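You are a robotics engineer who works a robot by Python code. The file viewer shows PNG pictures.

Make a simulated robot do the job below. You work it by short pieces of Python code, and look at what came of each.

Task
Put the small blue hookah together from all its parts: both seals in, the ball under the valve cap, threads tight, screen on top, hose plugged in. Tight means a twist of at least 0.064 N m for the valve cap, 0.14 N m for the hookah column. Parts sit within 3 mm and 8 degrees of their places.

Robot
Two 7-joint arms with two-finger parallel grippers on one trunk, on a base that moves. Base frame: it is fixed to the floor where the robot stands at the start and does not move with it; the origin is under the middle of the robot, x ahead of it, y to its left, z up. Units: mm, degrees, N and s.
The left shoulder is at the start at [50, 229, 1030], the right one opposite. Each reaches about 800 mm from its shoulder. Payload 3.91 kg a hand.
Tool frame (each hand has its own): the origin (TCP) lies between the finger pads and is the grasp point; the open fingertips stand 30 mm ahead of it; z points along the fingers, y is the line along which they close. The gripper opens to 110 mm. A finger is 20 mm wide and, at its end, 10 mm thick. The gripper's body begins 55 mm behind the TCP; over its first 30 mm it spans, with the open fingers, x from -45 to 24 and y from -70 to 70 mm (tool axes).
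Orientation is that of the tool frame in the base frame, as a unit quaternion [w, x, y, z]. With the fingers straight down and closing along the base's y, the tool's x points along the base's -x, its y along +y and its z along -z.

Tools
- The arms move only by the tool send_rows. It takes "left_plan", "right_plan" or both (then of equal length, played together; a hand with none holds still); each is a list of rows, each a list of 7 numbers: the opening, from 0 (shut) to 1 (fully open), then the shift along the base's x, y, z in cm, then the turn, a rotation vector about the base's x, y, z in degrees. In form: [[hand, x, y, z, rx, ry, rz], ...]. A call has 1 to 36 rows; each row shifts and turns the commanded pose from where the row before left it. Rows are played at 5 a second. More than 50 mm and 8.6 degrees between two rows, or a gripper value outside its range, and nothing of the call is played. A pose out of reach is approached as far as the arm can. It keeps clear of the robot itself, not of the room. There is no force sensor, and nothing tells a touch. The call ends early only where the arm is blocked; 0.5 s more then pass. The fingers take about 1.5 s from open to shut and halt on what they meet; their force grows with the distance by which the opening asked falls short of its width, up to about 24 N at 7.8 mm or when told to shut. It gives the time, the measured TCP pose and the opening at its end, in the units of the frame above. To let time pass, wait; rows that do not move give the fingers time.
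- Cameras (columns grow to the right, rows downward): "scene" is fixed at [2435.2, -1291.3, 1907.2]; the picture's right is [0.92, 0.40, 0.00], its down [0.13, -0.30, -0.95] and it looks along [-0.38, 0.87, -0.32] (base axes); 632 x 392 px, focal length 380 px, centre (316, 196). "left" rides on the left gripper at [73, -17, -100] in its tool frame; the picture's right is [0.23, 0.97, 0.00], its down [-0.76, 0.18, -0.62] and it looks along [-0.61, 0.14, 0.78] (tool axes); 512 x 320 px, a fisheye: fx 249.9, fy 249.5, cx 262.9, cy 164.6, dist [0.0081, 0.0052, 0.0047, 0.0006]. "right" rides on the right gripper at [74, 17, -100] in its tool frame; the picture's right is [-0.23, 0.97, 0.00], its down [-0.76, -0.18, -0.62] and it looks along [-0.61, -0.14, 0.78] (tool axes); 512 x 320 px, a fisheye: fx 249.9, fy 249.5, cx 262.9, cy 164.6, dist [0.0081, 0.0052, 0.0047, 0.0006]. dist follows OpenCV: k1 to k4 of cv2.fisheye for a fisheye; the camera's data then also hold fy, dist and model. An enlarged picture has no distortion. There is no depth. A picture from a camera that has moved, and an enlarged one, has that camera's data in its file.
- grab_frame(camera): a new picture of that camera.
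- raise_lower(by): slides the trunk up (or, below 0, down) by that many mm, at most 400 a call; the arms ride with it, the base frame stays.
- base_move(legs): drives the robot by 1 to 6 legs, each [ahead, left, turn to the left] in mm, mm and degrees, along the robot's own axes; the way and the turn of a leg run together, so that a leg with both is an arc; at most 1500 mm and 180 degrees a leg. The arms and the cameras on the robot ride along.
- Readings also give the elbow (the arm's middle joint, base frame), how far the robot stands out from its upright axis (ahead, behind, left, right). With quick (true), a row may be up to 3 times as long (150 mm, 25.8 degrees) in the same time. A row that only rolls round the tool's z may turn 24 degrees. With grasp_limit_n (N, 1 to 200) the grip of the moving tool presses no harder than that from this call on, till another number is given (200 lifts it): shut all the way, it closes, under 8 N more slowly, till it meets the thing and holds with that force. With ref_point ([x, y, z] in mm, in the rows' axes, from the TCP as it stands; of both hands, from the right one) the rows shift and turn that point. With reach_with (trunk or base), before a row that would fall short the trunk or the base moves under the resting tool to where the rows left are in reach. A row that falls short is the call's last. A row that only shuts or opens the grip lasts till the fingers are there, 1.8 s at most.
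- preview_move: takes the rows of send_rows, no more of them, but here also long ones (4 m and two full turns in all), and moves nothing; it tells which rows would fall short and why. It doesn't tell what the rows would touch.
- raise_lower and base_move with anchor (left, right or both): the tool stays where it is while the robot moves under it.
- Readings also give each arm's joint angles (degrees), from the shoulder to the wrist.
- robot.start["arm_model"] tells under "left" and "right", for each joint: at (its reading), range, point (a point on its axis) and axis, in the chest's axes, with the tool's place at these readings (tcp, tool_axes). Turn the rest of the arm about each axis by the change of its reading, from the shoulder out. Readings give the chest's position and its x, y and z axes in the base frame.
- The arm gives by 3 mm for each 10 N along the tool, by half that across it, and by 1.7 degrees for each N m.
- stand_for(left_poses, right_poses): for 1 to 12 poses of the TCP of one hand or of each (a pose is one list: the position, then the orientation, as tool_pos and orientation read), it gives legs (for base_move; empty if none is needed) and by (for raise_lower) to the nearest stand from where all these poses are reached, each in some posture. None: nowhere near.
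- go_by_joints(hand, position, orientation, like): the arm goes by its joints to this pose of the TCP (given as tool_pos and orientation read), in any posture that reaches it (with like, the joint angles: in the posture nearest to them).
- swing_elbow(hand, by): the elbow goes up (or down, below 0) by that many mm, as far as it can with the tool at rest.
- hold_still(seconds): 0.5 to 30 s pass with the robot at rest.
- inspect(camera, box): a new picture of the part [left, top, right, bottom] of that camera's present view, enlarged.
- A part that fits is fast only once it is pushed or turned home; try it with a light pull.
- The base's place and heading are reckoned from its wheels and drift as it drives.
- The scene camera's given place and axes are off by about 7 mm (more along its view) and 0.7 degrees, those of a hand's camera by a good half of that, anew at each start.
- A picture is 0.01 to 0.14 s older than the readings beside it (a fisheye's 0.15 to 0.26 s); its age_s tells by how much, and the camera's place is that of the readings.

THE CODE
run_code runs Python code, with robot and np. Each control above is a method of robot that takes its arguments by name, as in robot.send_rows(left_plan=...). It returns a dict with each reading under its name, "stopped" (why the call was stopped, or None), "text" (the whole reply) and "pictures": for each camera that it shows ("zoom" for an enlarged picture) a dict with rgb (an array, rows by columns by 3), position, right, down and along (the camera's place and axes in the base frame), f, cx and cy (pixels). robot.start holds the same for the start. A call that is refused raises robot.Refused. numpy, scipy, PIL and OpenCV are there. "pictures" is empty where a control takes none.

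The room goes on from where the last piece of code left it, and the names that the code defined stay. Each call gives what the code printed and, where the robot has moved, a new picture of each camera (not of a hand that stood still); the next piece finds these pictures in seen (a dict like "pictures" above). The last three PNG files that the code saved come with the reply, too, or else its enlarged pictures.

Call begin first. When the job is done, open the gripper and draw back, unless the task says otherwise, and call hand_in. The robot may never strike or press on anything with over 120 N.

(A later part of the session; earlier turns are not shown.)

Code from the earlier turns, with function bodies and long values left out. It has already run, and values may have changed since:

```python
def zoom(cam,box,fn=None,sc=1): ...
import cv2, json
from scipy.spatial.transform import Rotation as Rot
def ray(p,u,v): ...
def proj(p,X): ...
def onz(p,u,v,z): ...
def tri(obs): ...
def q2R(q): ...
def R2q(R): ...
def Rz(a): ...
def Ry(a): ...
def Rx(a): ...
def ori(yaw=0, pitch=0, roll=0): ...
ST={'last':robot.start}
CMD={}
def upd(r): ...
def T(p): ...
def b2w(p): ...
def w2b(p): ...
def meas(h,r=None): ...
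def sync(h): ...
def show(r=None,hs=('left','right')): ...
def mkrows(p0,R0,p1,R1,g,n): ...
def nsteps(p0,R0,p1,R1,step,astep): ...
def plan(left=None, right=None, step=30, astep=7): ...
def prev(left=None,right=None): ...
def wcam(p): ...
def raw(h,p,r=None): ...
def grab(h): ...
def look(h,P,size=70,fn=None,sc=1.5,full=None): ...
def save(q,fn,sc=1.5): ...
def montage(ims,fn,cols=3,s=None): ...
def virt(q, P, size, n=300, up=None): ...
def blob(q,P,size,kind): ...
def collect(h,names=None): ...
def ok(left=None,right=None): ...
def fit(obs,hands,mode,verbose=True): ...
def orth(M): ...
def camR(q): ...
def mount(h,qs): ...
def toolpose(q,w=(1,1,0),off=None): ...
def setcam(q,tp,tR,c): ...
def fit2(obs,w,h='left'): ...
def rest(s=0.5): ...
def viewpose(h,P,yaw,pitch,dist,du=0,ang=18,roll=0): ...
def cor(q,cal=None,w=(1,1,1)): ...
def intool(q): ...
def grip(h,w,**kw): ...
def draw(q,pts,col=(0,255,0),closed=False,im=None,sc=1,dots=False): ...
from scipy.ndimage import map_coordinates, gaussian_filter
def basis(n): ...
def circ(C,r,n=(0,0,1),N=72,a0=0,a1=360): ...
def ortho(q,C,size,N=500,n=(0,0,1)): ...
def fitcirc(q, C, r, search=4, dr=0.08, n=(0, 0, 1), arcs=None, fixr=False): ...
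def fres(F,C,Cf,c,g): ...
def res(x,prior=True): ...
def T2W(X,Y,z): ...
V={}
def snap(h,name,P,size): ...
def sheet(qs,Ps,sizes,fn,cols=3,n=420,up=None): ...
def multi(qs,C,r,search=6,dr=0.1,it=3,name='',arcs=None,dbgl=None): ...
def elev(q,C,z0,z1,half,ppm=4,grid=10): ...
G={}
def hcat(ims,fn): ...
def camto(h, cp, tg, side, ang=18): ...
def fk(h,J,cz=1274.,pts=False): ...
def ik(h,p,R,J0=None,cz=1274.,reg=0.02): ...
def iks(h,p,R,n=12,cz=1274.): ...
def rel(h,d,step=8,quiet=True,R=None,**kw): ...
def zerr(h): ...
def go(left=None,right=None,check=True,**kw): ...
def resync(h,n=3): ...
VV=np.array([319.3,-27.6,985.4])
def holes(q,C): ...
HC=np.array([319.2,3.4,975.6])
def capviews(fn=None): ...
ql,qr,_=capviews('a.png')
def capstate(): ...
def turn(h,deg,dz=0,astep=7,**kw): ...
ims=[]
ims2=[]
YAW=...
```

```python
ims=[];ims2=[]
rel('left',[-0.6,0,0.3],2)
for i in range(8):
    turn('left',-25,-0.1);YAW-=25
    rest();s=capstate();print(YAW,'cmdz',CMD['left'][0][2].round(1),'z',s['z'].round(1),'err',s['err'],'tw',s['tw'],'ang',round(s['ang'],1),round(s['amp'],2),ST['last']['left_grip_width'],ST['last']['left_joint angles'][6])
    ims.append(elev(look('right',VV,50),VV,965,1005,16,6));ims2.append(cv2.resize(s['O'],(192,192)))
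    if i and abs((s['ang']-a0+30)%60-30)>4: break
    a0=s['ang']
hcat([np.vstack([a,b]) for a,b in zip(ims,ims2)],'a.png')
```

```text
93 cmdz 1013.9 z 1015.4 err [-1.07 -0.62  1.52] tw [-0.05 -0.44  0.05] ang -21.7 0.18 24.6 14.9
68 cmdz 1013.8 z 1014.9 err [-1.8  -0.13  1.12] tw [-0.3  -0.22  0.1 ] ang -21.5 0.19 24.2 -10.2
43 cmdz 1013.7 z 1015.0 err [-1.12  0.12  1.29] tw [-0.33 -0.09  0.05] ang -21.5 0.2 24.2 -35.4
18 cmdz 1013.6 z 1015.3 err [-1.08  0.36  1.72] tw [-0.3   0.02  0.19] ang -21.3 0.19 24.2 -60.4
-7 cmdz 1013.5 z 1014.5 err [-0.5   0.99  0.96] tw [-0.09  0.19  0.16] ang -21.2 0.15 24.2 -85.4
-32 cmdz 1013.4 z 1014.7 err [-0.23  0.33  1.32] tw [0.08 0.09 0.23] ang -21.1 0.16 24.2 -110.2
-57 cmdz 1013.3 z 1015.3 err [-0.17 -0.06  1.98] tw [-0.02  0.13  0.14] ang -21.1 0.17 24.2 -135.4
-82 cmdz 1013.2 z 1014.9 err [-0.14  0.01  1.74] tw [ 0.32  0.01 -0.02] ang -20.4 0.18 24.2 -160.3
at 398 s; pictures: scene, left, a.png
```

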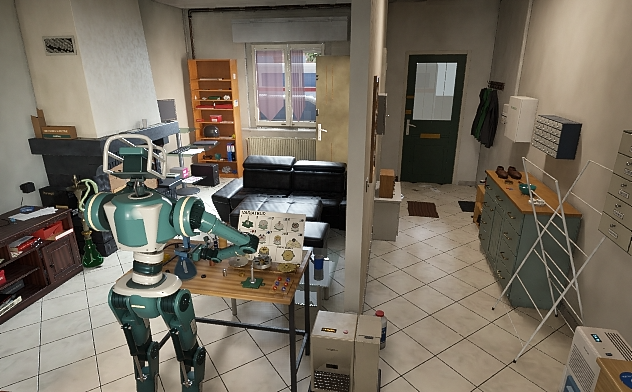

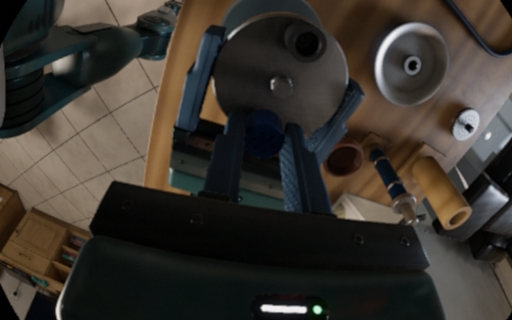

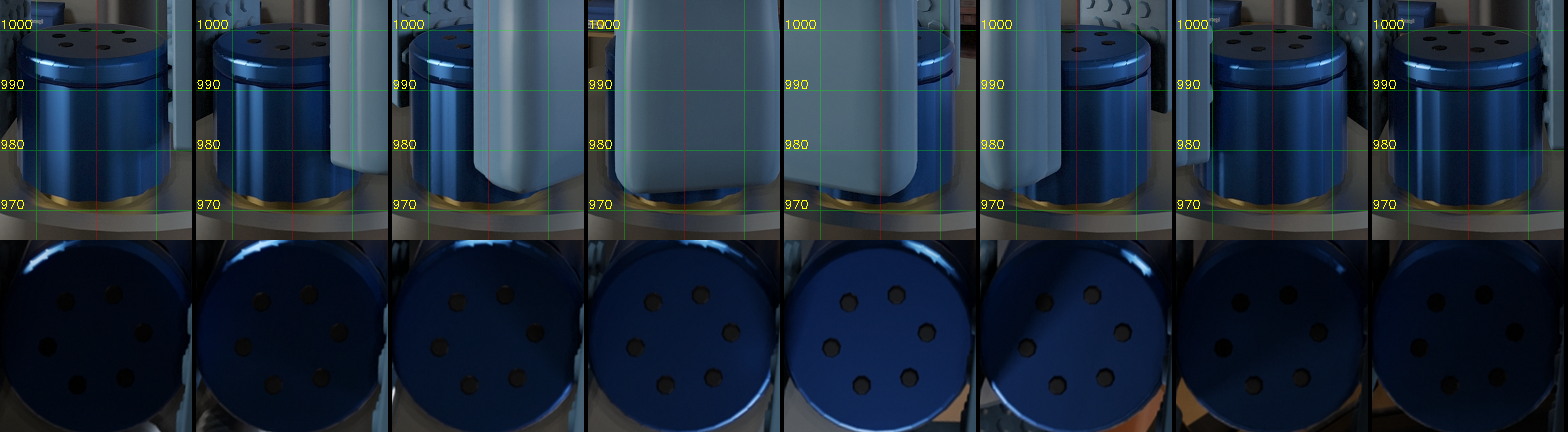

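```python
rel('left',[0,0,1.3],2);grip('left',33);rel('left',[0,0,18],8)
turn('left',160,astep=8.5);turn('left',160,astep=8.5);YAW+=320
rel('left',[0,0,-17.7],6);rest();print(zerr('left'));print(grip('left',0,grasp_limit_n=12));rel('left',[0,0,-1],2)
ims=[];ims2=[]
for i in range(13):
    if i: turn('left',-20,-0.08);YAW-=20
    rest();s=capstate();print(YAW,'cmdz',CMD['left'][0][2].round(1),'z',s['z'].round(1),'err',s['err'],'tw',s['tw'],'ang',round(s['ang'],1),round(s['amp'],2),ST['last']['left_grip_width'],ST['last']['left_joint angles'][6])
    ims.append(elev(look('right',VV,50),VV,965,1005,16,6));ims2.append(cv2.resize(s['O'],(192,192)))
    if i and abs((s['ang']-a0+30)%60-30)>4: break
    a0=s['ang']
hcat([np.vstack([a,b]) for a,b in zip(ims,ims2)][-8:],'a.png')
```

```text
[-1.28 -1.41  0.91]
24.5
238 cmdz 1013.8 z 1015.8 err [-1.14 -1.47  1.95] tw [ 0.44 -0.06  0.32] ang -2.8 0.03 24.5 159.9
218 cmdz 1013.7 z 1015.5 err [-0.75 -0.99  1.75] tw [ 0.43 -0.12  0.24] ang -1.4 0.04 24.5 139.9
198 cmdz 1013.6 z 1015.5 err [-1.57 -0.67  1.84] tw [ 0.31 -0.28  0.19] ang -1.7 0.04 24.5 120.1
178 cmdz 1013.6 z 1016.5 err [-1.52 -0.68  2.96] tw [ 0.33 -0.36  0.08] ang -1.6 0.04 24.5 100.1
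158 cmdz 1013.5 z 1016.2 err [-0.84 -0.37  2.75] tw [ 0.47 -0.55  0.01] ang -2.3 0.03 24.5 80.3
138 cmdz 1013.4 z 1016.2 err [-1.87 -1.06  2.75] tw [-0.05 -0.38  0.07] ang -3.3 0.04 24.5 60.1
118 cmdz 1013.3 z 1015.9 err [-1.58  0.72  2.59] tw [-0.06 -0.47  0.17] ang -2.7 0.04 24.5 40.3
98 cmdz 1013.2 z 1015.7 err [-0.8   0.23  2.41] tw [ 0.09 -0.6   0.2 ] ang -1.4 0.05 24.5 20.4
78 cmdz 1013.2 z 1015.2 err [-0.85  0.05  2.06] tw [ 0.06 -0.33  0.14] ang -1.9 0.09 24.5 0.0
58 cmdz 1013.1 z 1015.2 err [-0.92  0.02  2.14] tw [-0.2  -0.26  0.14] ang -2.4 0.12 24.5 -20.0
38 cmdz 1013.0 z 1014.9 err [-1.17  0.25  1.88] tw [-0.17 -0.08  0.19] ang -2.5 0.13 24.5 -40.1
18 cmdz 1012.9 z 1015.0 err [-0.47  0.15  2.11] tw [-0.13 -0.07  0.17] ang -2.7 0.13 24.5 -60.0
-2 cmdz 1012.8 z 1014.9 err [-0.32  0.03  2.03] tw [-0.07 -0.14 -0.04] ang -2.8 0.12 24.5 -80.3
at 429 s; pictures: scene, left, a.png
```

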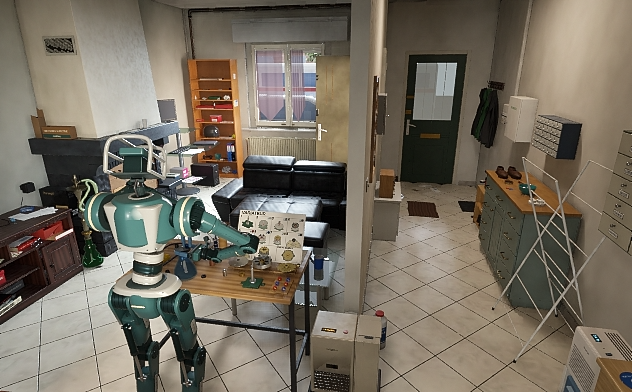

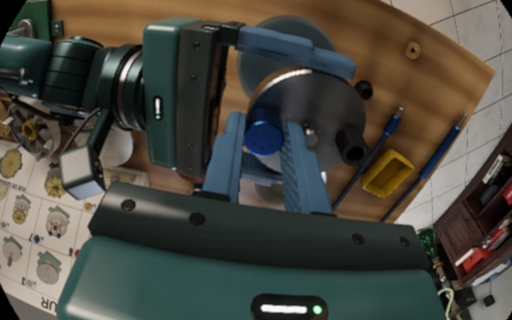

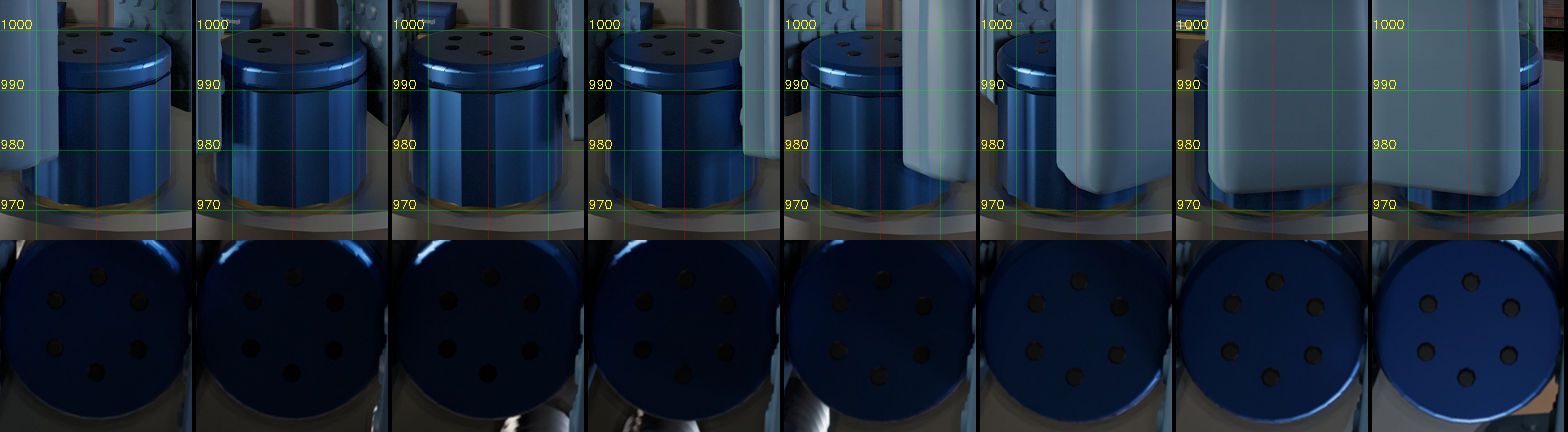

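```python
def capturn(n,stepdeg=20,dz=-0.07):
    global YAW
    ims=[];ims2=[];a0=capstate()['ang']
    for i in range(n):
        turn('left',-stepdeg,dz);YAW-=stepdeg
        rest();s=capstate();print(YAW,'cmdz',CMD['left'][0][2].round(1),'z',s['z'].round(1),'err',s['err'],'tw',s['tw'],'ang',round(s['ang'],1),round(s['amp'],2),ST['last']['left_grip_width'],ST['last']['left_joint angles'][6])
        ims.append(elev(look('right',VV,50),VV,965,1005,16,6));ims2.append(cv2.resize(s['O'],(192,192)))
        if abs((s['ang']-a0+30)%60-30)>4: break
        a0=s['ang']
    hcat([np.vstack([a,b]) for a,b in zip(ims,ims2)][-8:],'a.png')
rel('left',[0,0,0.4]);capturn(4)
```

```text
-22 cmdz 1013.2 z 1014.9 err [-0.74 -0.31  1.7 ] tw [-0.12  0.05 -0.11] ang -3.0 0.13 24.5 -100.4
-42 cmdz 1013.1 z 1014.9 err [-0.51 -0.36  1.82] tw [-0.1   0.08 -0.05] ang -2.9 0.15 24.5 -120.4
-62 cmdz 1013.0 z 1014.9 err [-1.06 -0.29  1.83] tw [-0.03 -0.02  0.19] ang -2.7 0.14 24.5 -140.1
-82 cmdz 1013.0 z 1014.0 err [-0.87 -0.3   1.07] tw [-0.04 -0.07  0.22] ang -2.7 0.16 24.5 -159.9
at 435 s; pictures: scene, left, a.png
```

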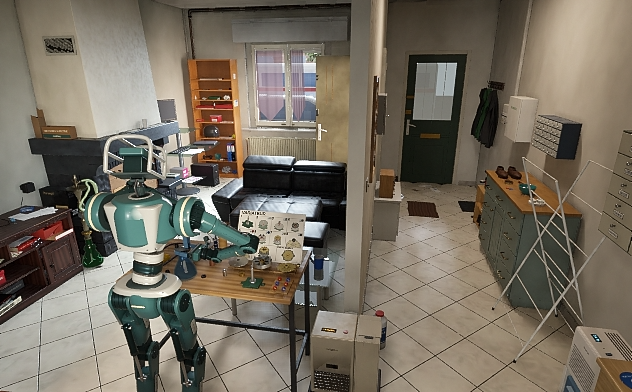

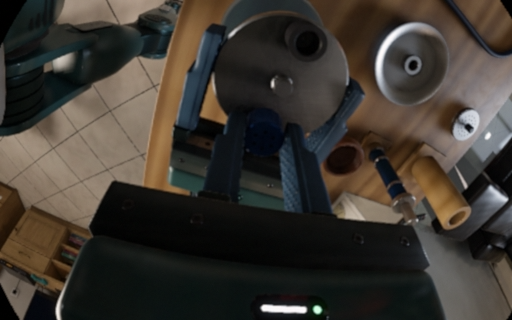

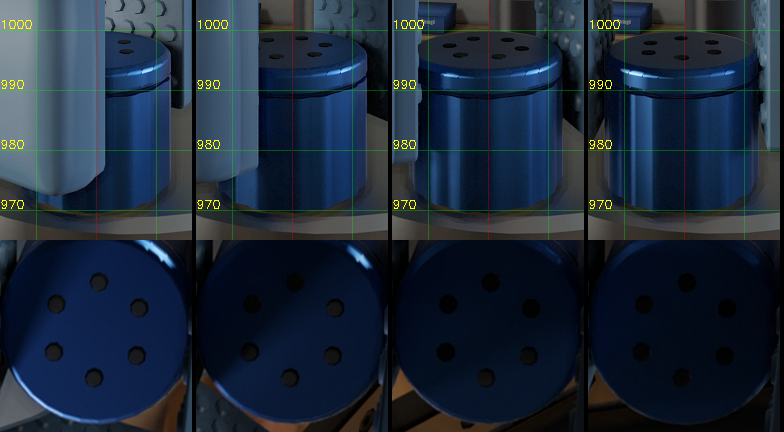

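```python
rel('left',[0,0,1.3],2);grip('left',33);rel('left',[0,0,18],8)
turn('left',172,astep=8.5);turn('left',140,astep=8.5);YAW+=312+0
turn('left',30,astep=8.5) if False else None
rel('left',[-0.4,-0.3,-17.7],6);rest();print(YAW,zerr('left'));print(grip('left',0,grasp_limit_n=12));rel('left',[0,0,-0.5],2);rest()
capturn(14,15,-0.05)
```

```text
230 [-0.1  -0.66  2.69]
24.3
215 cmdz 1014.0 z 1016.9 err [-0.76 -0.69  2.87] tw [ 0.35 -0.08  0.14] ang -20.7 0.05 24.3 137.0
200 cmdz 1014.0 z 1016.7 err [-1.26  0.45  2.7 ] tw [ 0.29 -0.32 -0.09] ang -20.8 0.05 24.3 122.1
185 cmdz 1013.9 z 1017.1 err [-1.07 -0.14  3.2 ] tw [ 0.26 -0.2  -0.04] ang -21.4 0.05 24.3 107.0
170 cmdz 1013.9 z 1017.0 err [-1.13  0.11  3.11] tw [ 0.12 -0.32  0.14] ang -22.1 0.05 24.3 92.4
155 cmdz 1013.8 z 1016.8 err [-0.75 -0.01  2.99] tw [ 0.19 -0.34  0.08] ang -21.3 0.04 24.3 77.3
140 cmdz 1013.8 z 1017.3 err [-1.36  0.64  3.54] tw [ 0.34 -0.23  0.04] ang -20.7 0.04 24.3 62.1
125 cmdz 1013.7 z 1016.7 err [-1.27  0.56  3.03] tw [ 0.19 -0.27  0.14] ang -19.1 0.04 24.3 47.1
110 cmdz 1013.7 z 1016.4 err [-1.19  1.16  2.79] tw [ 0.2  -0.42 -0.05] ang -21.4 0.04 24.3 32.1
95 cmdz 1013.6 z 1016.9 err [-0.89  0.54  3.27] tw [ 0.06 -0.46  0.26] ang -20.2 0.04 24.3 17.4
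80 cmdz 1013.6 z 1017.1 err [-0.3   1.24  3.55] tw [-0.17 -0.42  0.08] ang -19.0 0.04 24.3 2.2
65 cmdz 1013.5 z 1016.5 err [-0.3  -0.05  3.03] tw [-0.01 -0.03 -0.02] ang -19.4 0.04 24.3 -13.2
50 cmdz 1013.5 z 1016.2 err [-0.26 -0.01  2.69] tw [-0.01 -0.25  0.3 ] ang -19.0 0.04 24.3 -27.8
35 cmdz 1013.4 z 1015.7 err [ 0.95 -0.03  2.34] tw [ 0.06 -0.3   0.09] ang -19.4 0.04 24.2 -42.9
20 cmdz 1013.4 z 1016.1 err [ 0.03 -0.12  2.75] tw [-0.28 -0.04 -0.02] ang -19.4 0.03 24.2 -58.3
at 468 s; pictures: scene, left, a.png
```

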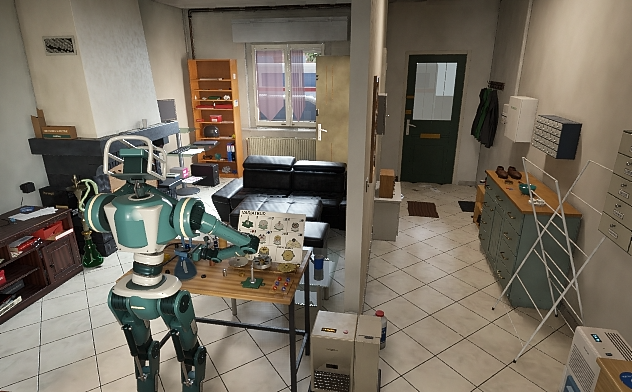

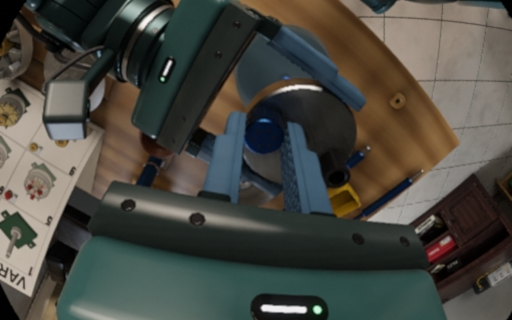

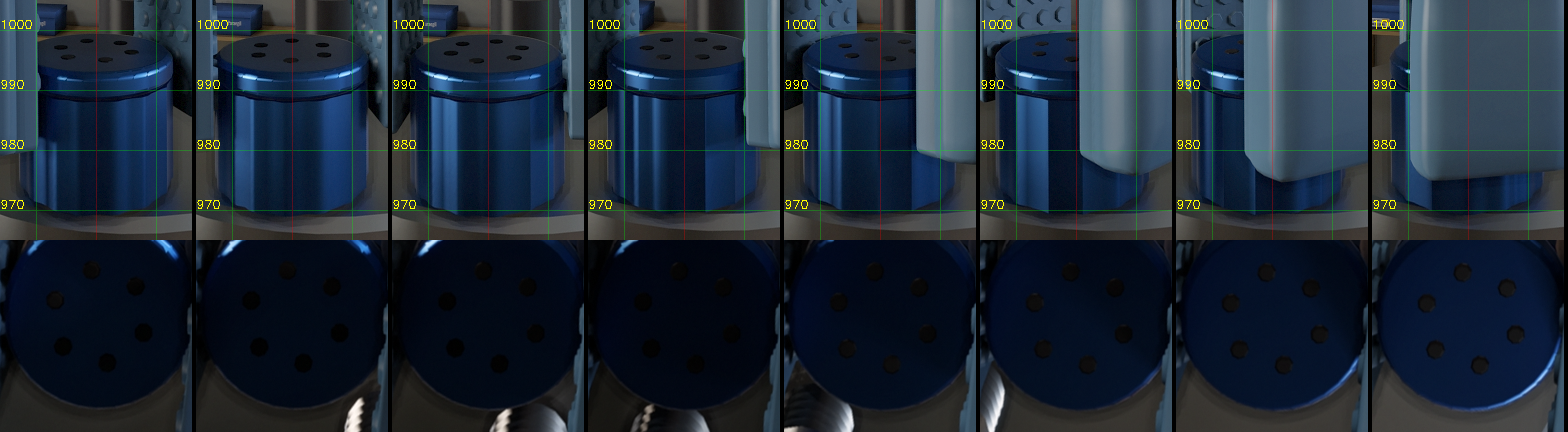

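```python
rel('left',[0,0,-0.7]);capturn(7,14.5,-0.05)
```

```text
5.5 cmdz 1012.6 z 1015.7 err [ 0.47 -0.06  3.1 ] tw [-0.27 -0.12 -0.09] ang -18.6 0.03 24.2 -72.7
-9.0 cmdz 1012.6 z 1015.8 err [0.56 0.04 3.27] tw [-0.19  0.15  0.17] ang -19.0 0.02 24.2 -87.3
-23.5 cmdz 1012.5 z 1015.6 err [ 0.33 -0.01  3.13] tw [-0.38 -0.08 -0.05] ang -18.7 0.02 24.2 -101.7
-38.0 cmdz 1012.5 z 1015.3 err [0.47 0.04 2.86] tw [-0.07  0.07  0.26] ang -19.8 0.02 24.2 -116.0
-52.5 cmdz 1012.4 z 1015.0 err [-0.38 -0.31  2.6 ] tw [-0.09  0.13  0.21] ang -21.7 0.02 24.2 -130.5
-67.0 cmdz 1012.4 z 1015.1 err [-0.32 -0.19  2.76] tw [-0.    0.05  0.03] ang -19.8 0.02 24.2 -145.3
-81.5 cmdz 1012.3 z 1015.4 err [-1.35 -0.31  3.08] tw [0.23 0.03 0.33] ang -18.3 0.03 24.2 -159.3
at 479 s; pictures: scene, left, a.png
```

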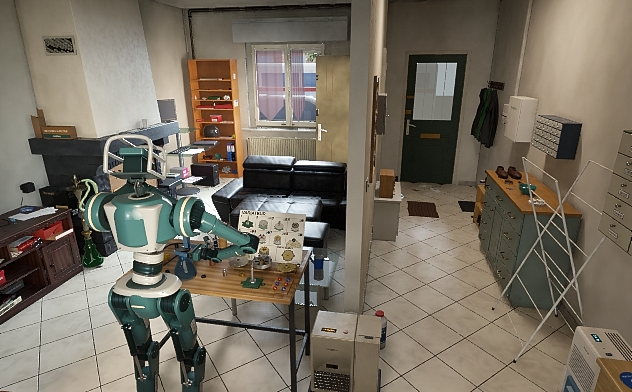

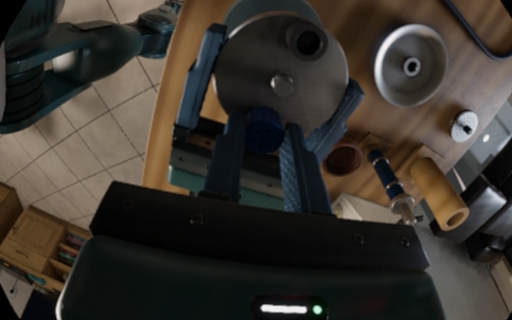

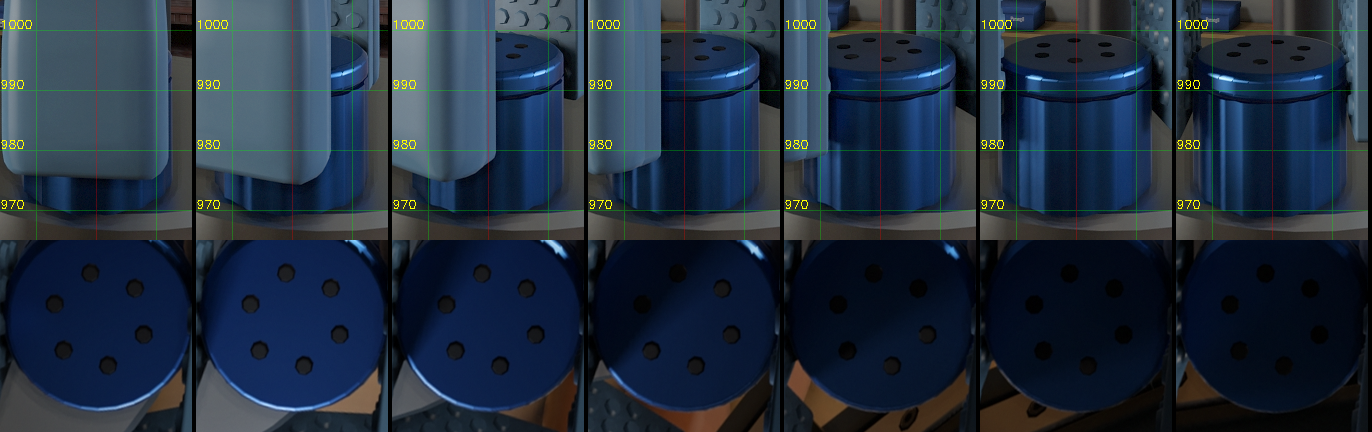

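```python
def capstate():
    f=grab('left');q=look('left',f['TP']+f['TR']@[0,0,18],45,full=f);k=intool(q)
    O=ortho(k,[0,0,18],24,400).astype(float)
    s=gaussian_filter(O[...,2]-O[...,0],3)/(gaussian_filter(O[...,2],3)+5)
    t=np.radians(np.arange(0,360,3.));best=(0,)
    for cy in np.arange(160,240,3.):
        for cx in np.arange(180,220,3.):
            v=map_coordinates(s,[cy-100*np.cos(t),cx-100*np.sin(t)],order=1);c=(-(v-v.mean())*np.exp(6j*t)).sum()
            if abs(c)>best[0]: best=(abs(c),c,cy,cx)
    tp,tR=toolpose(q,(1,1,0))
    return dict(ang=np.degrees(np.angle(best[1]))/6,amp=best[0]/120,err=tp-CMD['left'][0],tw=Rot.from_matrix(tR@CMD['left'][1].T).as_rotvec(degrees=True),z=tp[2],O=O.astype(np.uint8),q=q)
rel('left',[0,0,1.0],2);grip('left',33);rest();print('open',zerr('left'));rel('left',[0,0,18],8);rest();print('up',zerr('left'))
turn('left',170,astep=8.5);turn('left',156.5,astep=8.5);YAW+=326.5;rest();print('back',zerr('left'))
rel('left',[0.3,0,-19],6);rest();print(YAW,zerr('left'));print(grip('left',0,grasp_limit_n=12));rel('left',[0,0,-0.7],2);rest()
capturn(14,15,-0.04)
```

```text
open [-1.65 -0.63  3.74]
up [-0.88  0.39  3.61]
back [-2.88 -0.19  2.51]
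245.0 [-0.67 -0.1   1.39]
24.8
230.0 cmdz 1011.6 z 1013.8 err [-1.48 -0.26  2.28] tw [ 0.27 -0.12  0.31] ang -22.1 0.22 24.8 151.5
215.0 cmdz 1011.5 z 1013.9 err [-0.8  -0.13  2.41] tw [ 0.26 -0.16  0.26] ang -22.1 0.24 24.8 136.5
200.0 cmdz 1011.5 z 1014.4 err [-1.34  0.12  2.93] tw [ 0.35 -0.35  0.19] ang -22.1 0.25 24.8 121.8
185.0 cmdz 1011.4 z 1013.9 err [-1.35 -1.09  2.43] tw [ 0.51 -0.33  0.22] ang -22.1 0.25 24.8 107.0
170.0 cmdz 1011.4 z 1014.2 err [-1.01 -0.58  2.82] tw [ 0.51 -0.37  0.31] ang -21.9 0.25 24.8 92.1
155.0 cmdz 1011.4 z 1014.1 err [-1.57 -0.2   2.73] tw [ 0.2  -0.34  0.03] ang -21.8 0.24 24.7 77.2
140.0 cmdz 1011.3 z 1013.9 err [-0.95 -0.1   2.52] tw [ 0.44 -0.02  0.24] ang -22.0 0.21 24.7 61.8
125.0 cmdz 1011.3 z 1014.2 err [-1.83  1.11  2.91] tw [-0.12 -0.38  0.31] ang -26.9 0.19 24.5 47.4
at 507 s; pictures: scene, left, a.png
```

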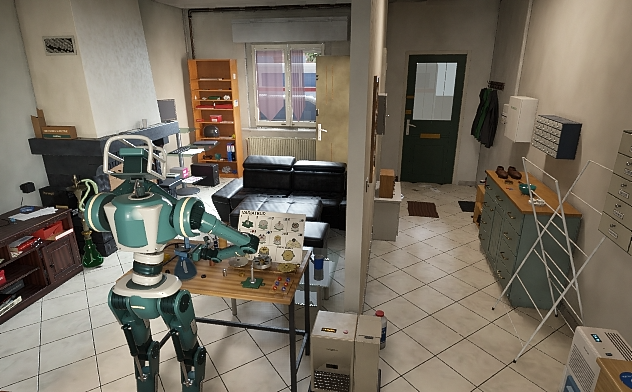

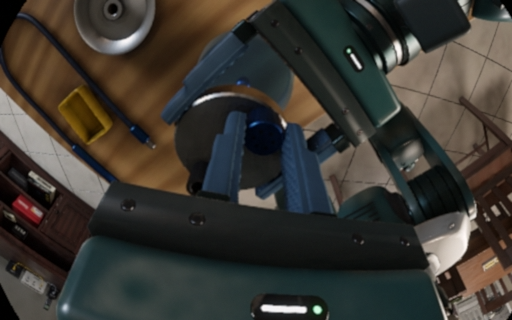

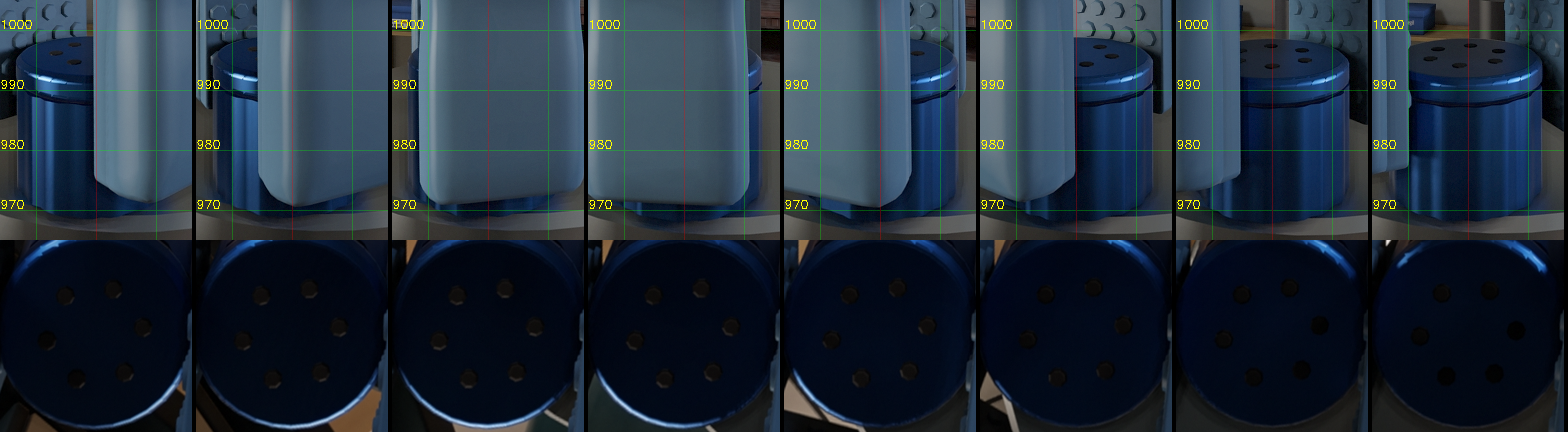

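```python
ims=[]
for i in range(3):
    turn('left',-8,0);YAW-=8
    rest();s=capstate();print(YAW,'z',s['z'].round(1),'err',s['err'],'tw',s['tw'],'ang',round(s['ang'],1),round(s['amp'],2),ST['last']['left_grip_width'],ST['last']['left_joint angles'][6],'R',zerr('right'))
    ims.append(elev(look('right',VV,50),VV,962,1005,20,9))
hcat(ims,'a.png')
```

```text
117.0 z 1014.6 err [-1.61  0.46  3.35] tw [-0.06 -0.51  0.39] ang 25.3 0.18 24.4 39.6 R [ 0.26  1.39 -0.55]
109.0 z 1014.8 err [-0.91  0.4   3.54] tw [ 0.21 -0.64  0.22] ang 18.3 0.17 24.5 31.5 R [ 0.08  1.35 -0.55]
101.0 z 1015.4 err [-1.44  0.52  4.13] tw [-0.24 -0.46  0.43] ang 11.8 0.19 24.4 23.7 R [ 0.05  1.33 -0.54]
at 510 s; pictures: scene, left, a.png
```

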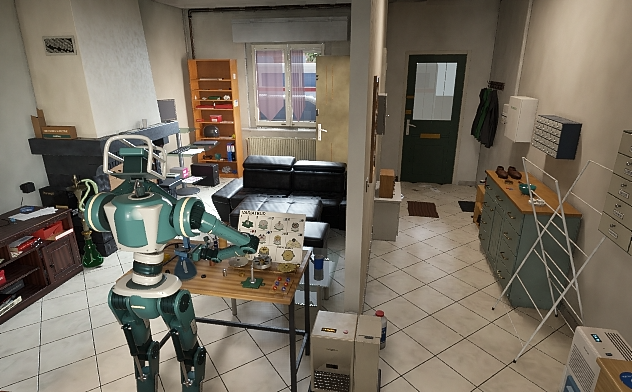

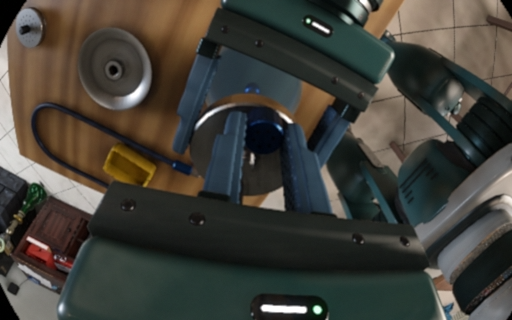

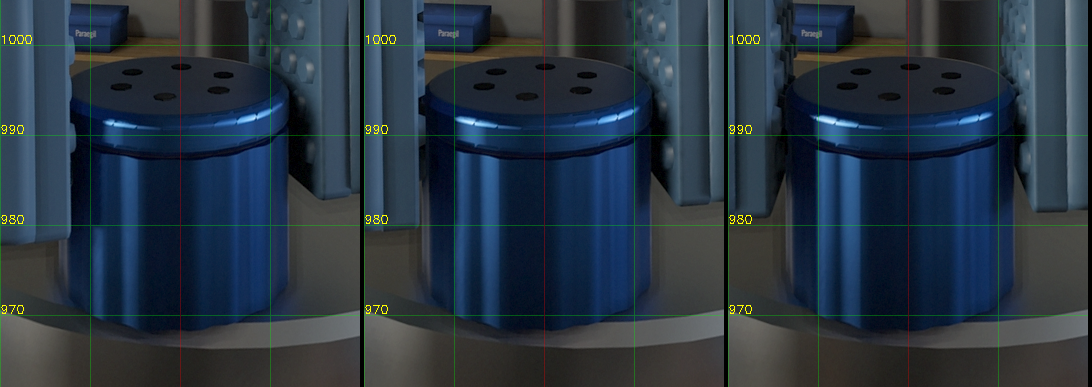

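```python
rel('left',[0,0,1.0],2)
grip('left',0,grasp_limit_n=16)
for i in range(2):
    turn('left',-5,0);YAW-=5
    rest();s=capstate();print(YAW,'z',s['z'].round(1),'err',s['err'],'tw',s['tw'],'ang',round(s['ang'],1),round(s['amp'],2),ST['last']['left_grip_width'],ST['last']['left_joint angles'][6])
a=elev(look('right',VV,50),VV,962,1005,20,9)
grip('left',33);rest()
for i in range(3):
    rel('left',[0,0,6],6);rest();s=capstate();print('free',s['err'],'tw',s['tw'],ST['last']['left_joint angles'][6])
rel('left',[0,0,30],10);rest()
hcat([a,elev(look('right',VV,50),VV,962,1005,20,9),look('left',HC,110)['rgb']],'a.png')
```

```text
96.0 z 1015.4 err [-0.76  0.38  3.1 ] tw [-0.   -0.45  0.63] ang 10.4 0.19 24.3 18.8
91.0 z 1015.5 err [-1.54 -0.49  3.21] tw [ 0.07 -0.21  0.27] ang 6.0 0.19 24.1 13.2
free [-1.99 -0.59  3.12] tw [ 0.02 -0.23  0.33] 13.0
free [-1.67 -0.45  3.31] tw [ 0.1  -0.28  0.34] 12.9
free [-1.11 -0.57  3.37] tw [ 0.01 -0.24  0.36] 12.7
at 520 s; pictures: scene, left, a.png
```

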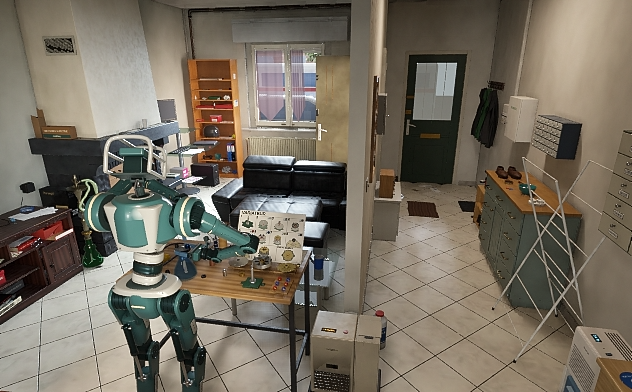

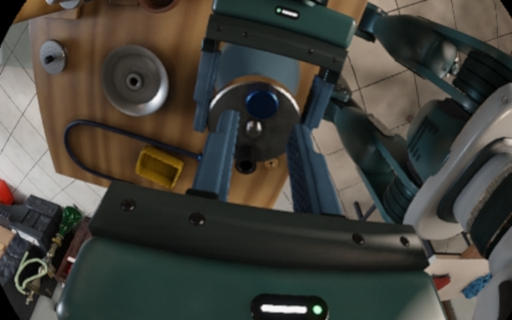

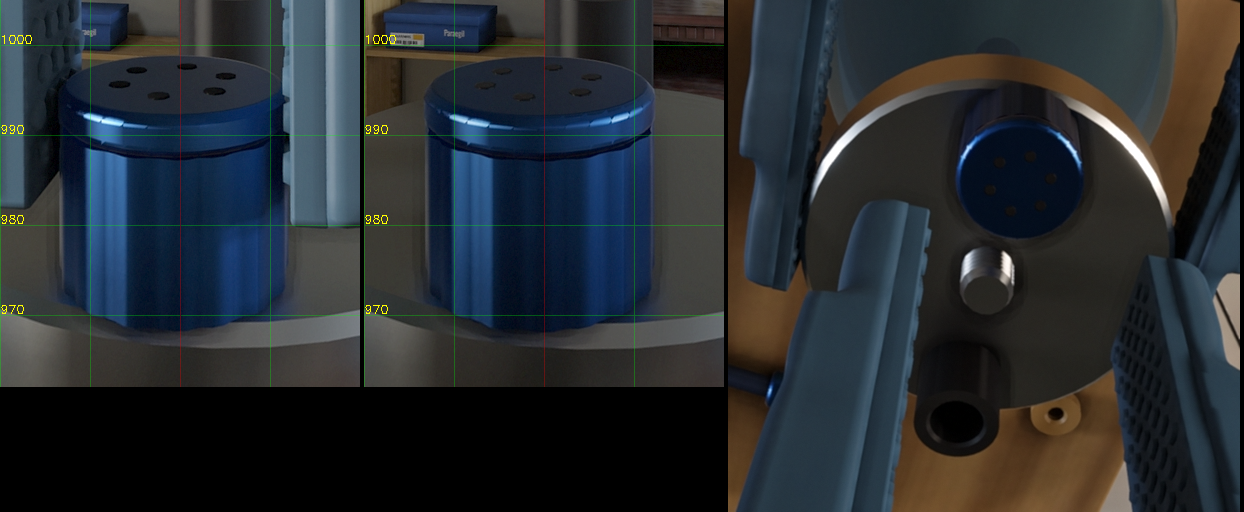

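```python
grip('right',110);rest()
rel('right',[0,-110,10],15)
grip('left',110,grasp_limit_n=200)
resync('left',3)
go(left=([320,0,1085],ori(91,0)),quiet=True);rest();V['hub3']=[look('left',HC,110)]
go(left=([325,40,1075],ori(180,0)),quiet=True,astep=8);rest();V['hub3'].append(look('left',HC,110))
go(left=([330,130,1060],ori(100,-40)),quiet=True,astep=8);rest();V['hub3'].append(look('left',HC,110))
D=[]
G['hub3']=multi(V['hub3'],HC,41.6,2,0.02,it=1,name='hub',dbgl=D)
G['sock']=multi(V['hub3'],HC+[0,31,21],10,2,0.03,it=1,name='sock',dbgl=D)
G['stud']=multi(V['hub3'],HC+[0,0,13.5],4.6,2,0.15,it=1,name='stud',dbgl=D)
montage(D,'a.png',3,280)
for yaw,up in [(90,8),(115,8),(65,8)]:
    o=ori(yaw,-90-up);p=HC-[0,0,9]-o[:,2]*13;print(yaw,up,p,'wrist',p-190*o[:,2],'cam',p+o@[80,-20,-107]);iks('left',p,o,6)
```

```text
[[-1.65 -0.09  3.45  0.06 -0.23  0.31]
 [-0.78  0.15  2.59  0.05 -0.24  0.35]
 [-1.1   0.22  3.92  0.02 -0.25  0.26]]
hub [318.47   2.82 975.19] r [41.45 41.33 41.51] miss [0.1, 0.2, 0.1] rms [0.07 0.11 0.08]
sock [318.06  33.88 995.18] r [9.85 9.94 9.96] miss [0.0, 0.1, 0.1] rms [0.03 0.09 0.05]
stud [318.48   2.79 987.32] r [4.89 4.89 4.89] miss [0.1, 0.1, 0.1] rms [0.05 0.04 0.04]
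90 8 [319.2   16.27 964.79] wrist [319.2  204.42 938.35] cam [ 339.2   133.37 1029.12]
   [  -0.   27.  -33.   98.  -54.   59. -103.] elbow [ 67. 358. 992.]
   [  63.   39. -123.   98. -140.  -51.    9.] elbow [ 268.  412. 1150.]
   [   9.   35.  -47.   98.  -38.   50. -113.] elbow [ 102.  397. 1018.]
115 8 [313.76  15.07 964.79] wrist [234.24 185.59 938.35] cam [ 282.4   129.64 1029.12]
   [ -16.   25.  -30.  109.  -51.   34. -116.] elbow [-10. 351. 995.]
   [  39.   46. -102.  109. -119.  -40.  -25.] elbow [ 189.  440. 1093.]
   [  46.   45. -112.  109.   68.   45.  152.] elbow [ 214.  433. 1107.]
65 8 [324.64  15.07 964.79] wrist [404.16 185.59 938.35] cam [ 392.25  112.74 1029.12]
   [ 17.  22. -40.  81. -53.  84. -99.] elbow [150. 334. 999.]
   [  30.   31.  -64.   81.  -33.   74. -111.] elbow [ 195.  375. 1041.]
   [  73.   25. -134.   81. -152.  -72.   28.] elbow [ 320.  348. 1177.]
at 535 s; pictures: scene, right, left, a.png
```

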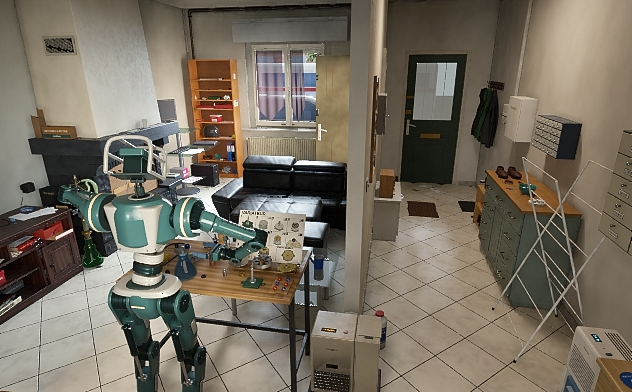

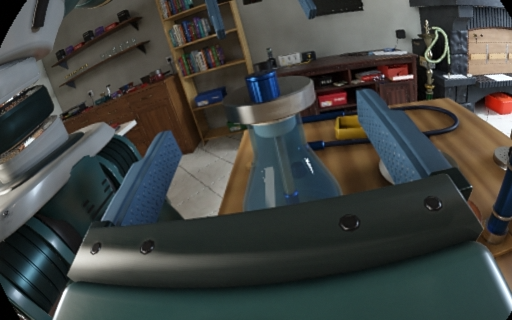

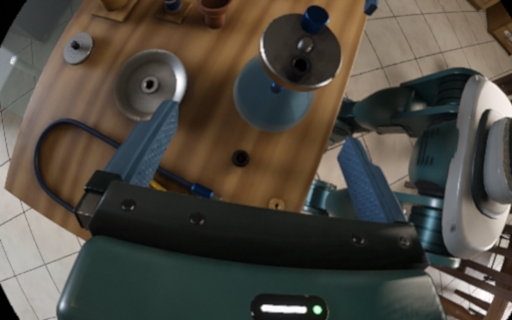

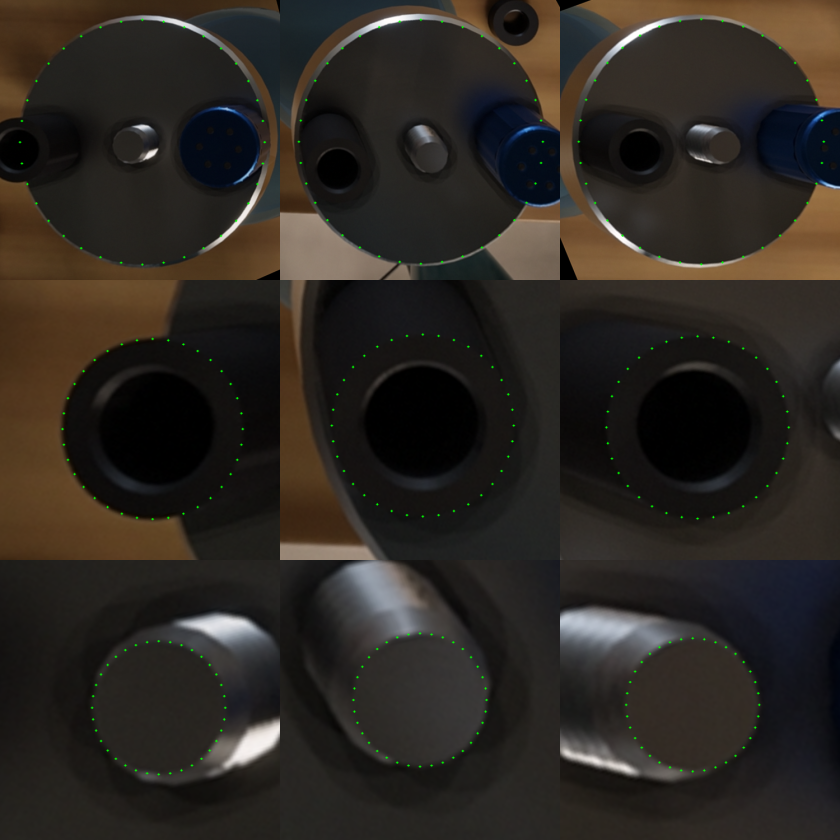

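```python
HC=np.array([318.5,2.85,975.3]);COL=np.array([539.5,-90.4,933.6])
wp=[([330,-170,1010],ori(-90,-85)),([350,-180,1080],ori(-90,-40)),([420,-140,1080],ori(-45,0)),([COL[0],COL[1],1015],ori(0,0),52/110)]
go(right=wp,astep=7)
oL=ori(68,-98);pL=HC-[0,0,9]-oL[:,2]*13
go(left=[([360,160,1030],ori(80,-75)),(pL-oL[:,2]*120+[0,0,25],oL),(pL-oL[:,2]*60,oL)]);rest()
q=look('right',COL+[0,0,10],70);V['col'].append(q);D=[]
C,rr,e,dbg=fitcirc(q,COL,16,2,0.08);print(C,rr,e,q['TP']);D.append(dbg)
C,rr,e,dbg=fitcirc(q,COL+[0,0,30],6,2,0.1);print(C,rr,e);D.append(dbg)
ql=look('left',HC,130);print(ql['TP']-CMD['left'][0])
hcat([q['rgb'],cv2.resize(D[0],(250,250)),cv2.resize(D[1],(250,250)),elev(ql,HC,945,1010,50,6)],'a.png')
```

```text
r [ 537.19  -88.67 1015.1 ] d [-2.31  1.73  0.1 ] dR [0.05, -0.25, -0.06] w 52.5 J [  89   20 -102   74  -88   78 -126] E [ 347. -316. 1264.]
t 540.8 chest [  -1.28    0.64 1271.8 ] stopped None
l [346.95  69.59 954.8 ] d [ 1.37 -0.28 -1.34] dR [-0.41, 0.19, 0.0] w 109.7 J [  51   38  -97   76   -4   75 -131] E [ 244.  409. 1114.]
t 543.7 chest [  -1.11   -1.47 1273.3 ] stopped None
[539.64 -90.56 933.6 ] 16.858676520781327 0.08387338678696232 [ 538.64  -88.95 1015.13]
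[539.79 -90.87 963.6 ] 5.669182726377211 0.04900459055033663
[ 1.4   0.09 -0.58]
at 544 s; pictures: scene, right, left, a.png
```

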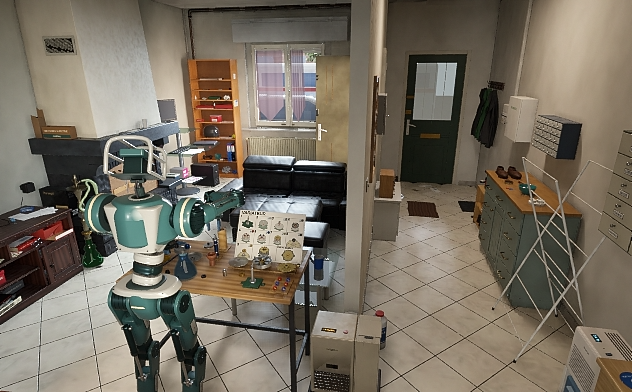

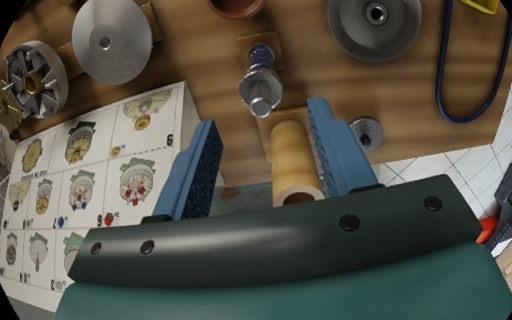

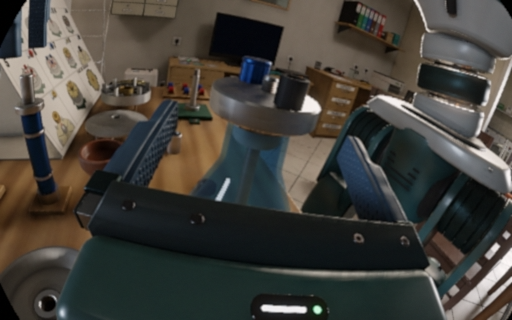

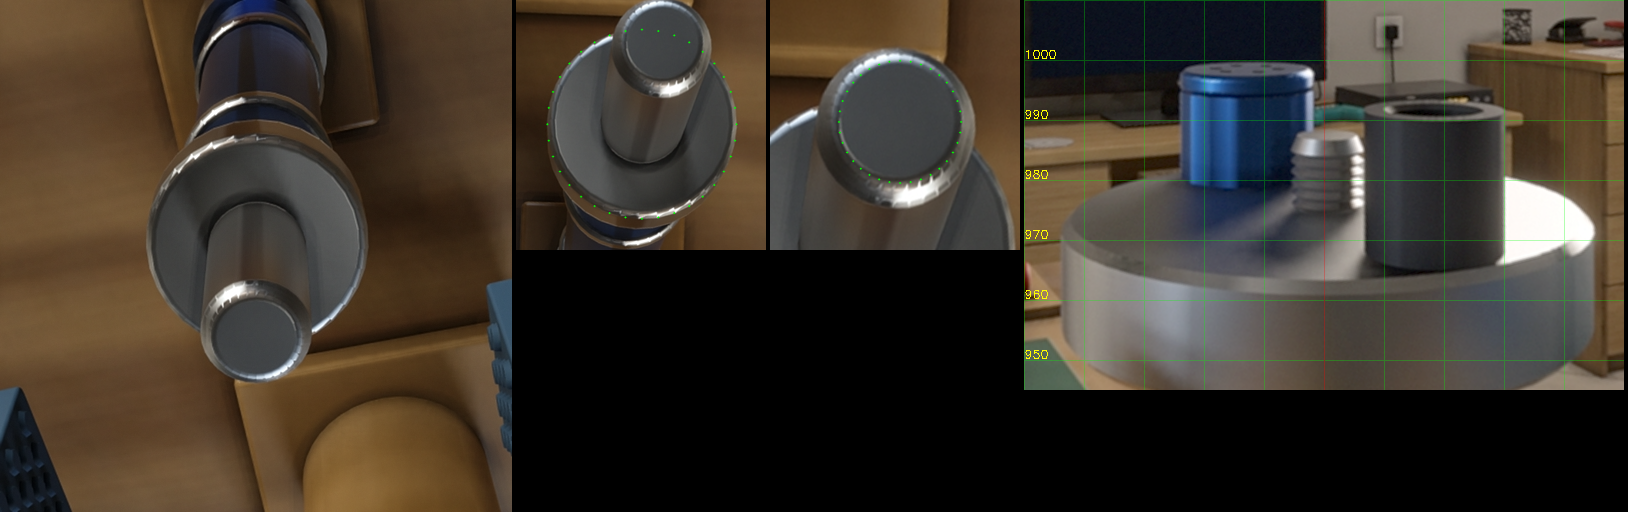

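```python
COL=np.array([539.65,-90.6,933.6])
go(right=([COL[0]+0.7,COL[1]-1.4,949.7],None),step=12);rest()
q=look('right',COL+[0,0,10],70)
C,rr,e,dbg=fitcirc(q,COL,16.8,2,0.05);print(C,rr,e,q['TP'],q['TR'].T@(C-q['TP']))
ql=look('left',COL-[0,0,45],200)
hcat([q['rgb'],dbg,elev(ql,COL,795,985,30,4)],'a.png')
```

```text
r [539.93 -91.66 949.1 ] d [-0.42  0.34 -0.6 ] dR [0.12, -0.34, -0.06] w 52.5 J [  82   18 -104   69  -91   72 -128] E [ 348. -307. 1230.]
t 545.9 chest [  -1.06   -1.28 1273.3 ] stopped None
[539.73 -91.39 933.6 ] 16.879984417875125 0.08405770286516819 [540.03 -91.2  949.39] [ 0.37 -0.22 15.79]
at 546 s; pictures: scene, right, a.png
```

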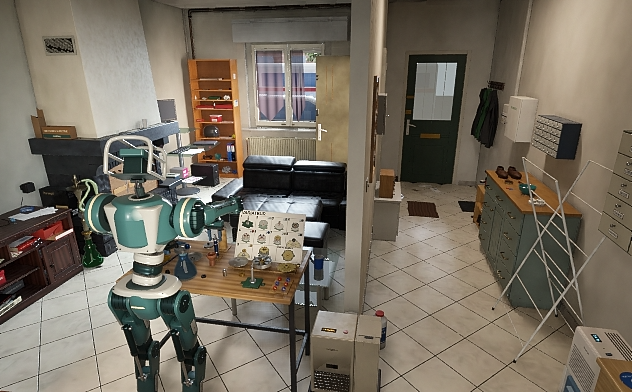

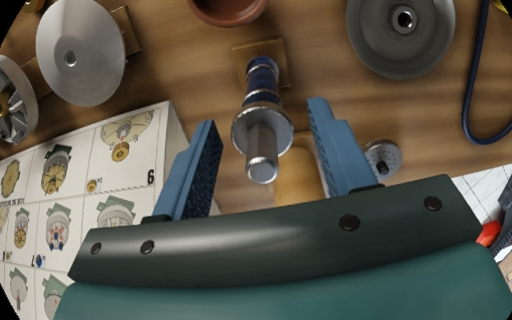

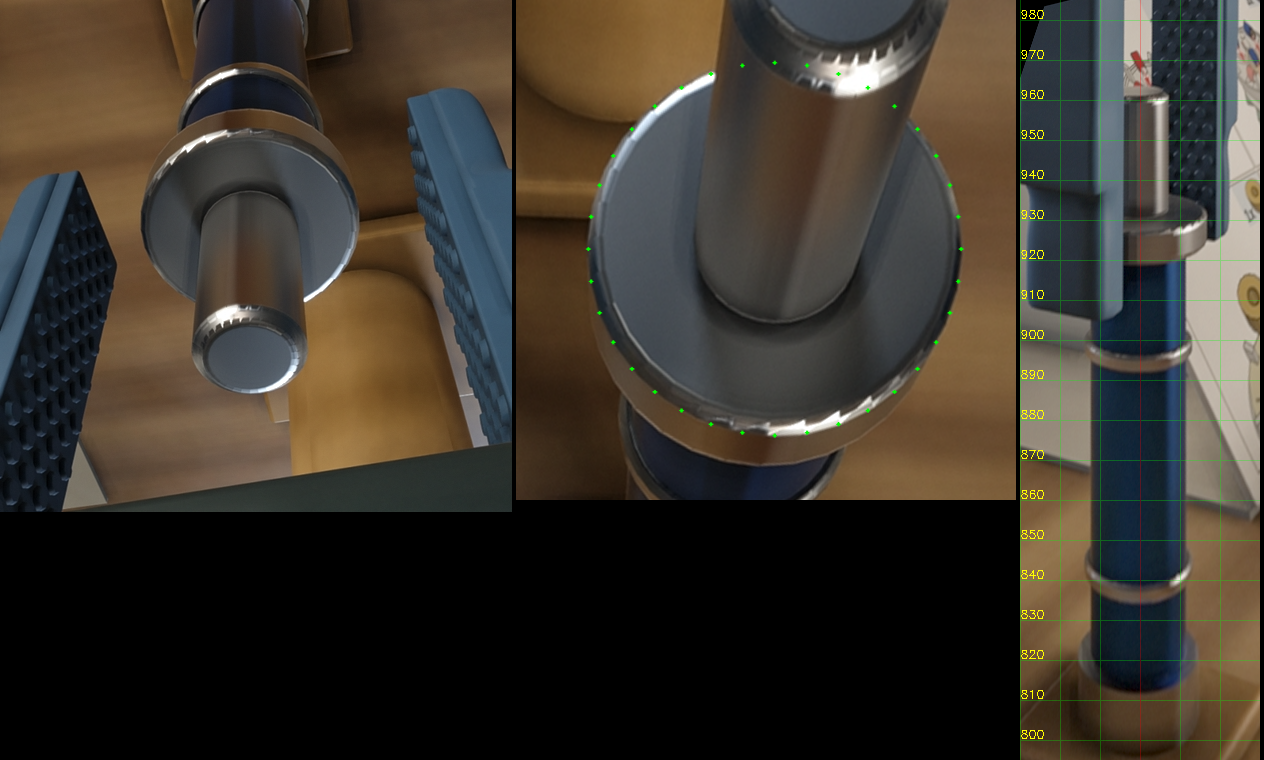

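```python
print(grip('right',0,grasp_limit_n=20));rest()
rel('right',[0,0,30],5);rest();print(zerr('right'),ST['last']['right_grip_width'])
ql=look('left',COL-[0,0,30],220);q=look('right',COL-[0,0,20],90)
hcat([q['rgb'],elev(ql,COL,795,1005,35,4)],'a.png')
```

```text
33.4
[ 0.41  1.86 -0.02] 33.3
at 550 s; pictures: scene, right, a.png
```

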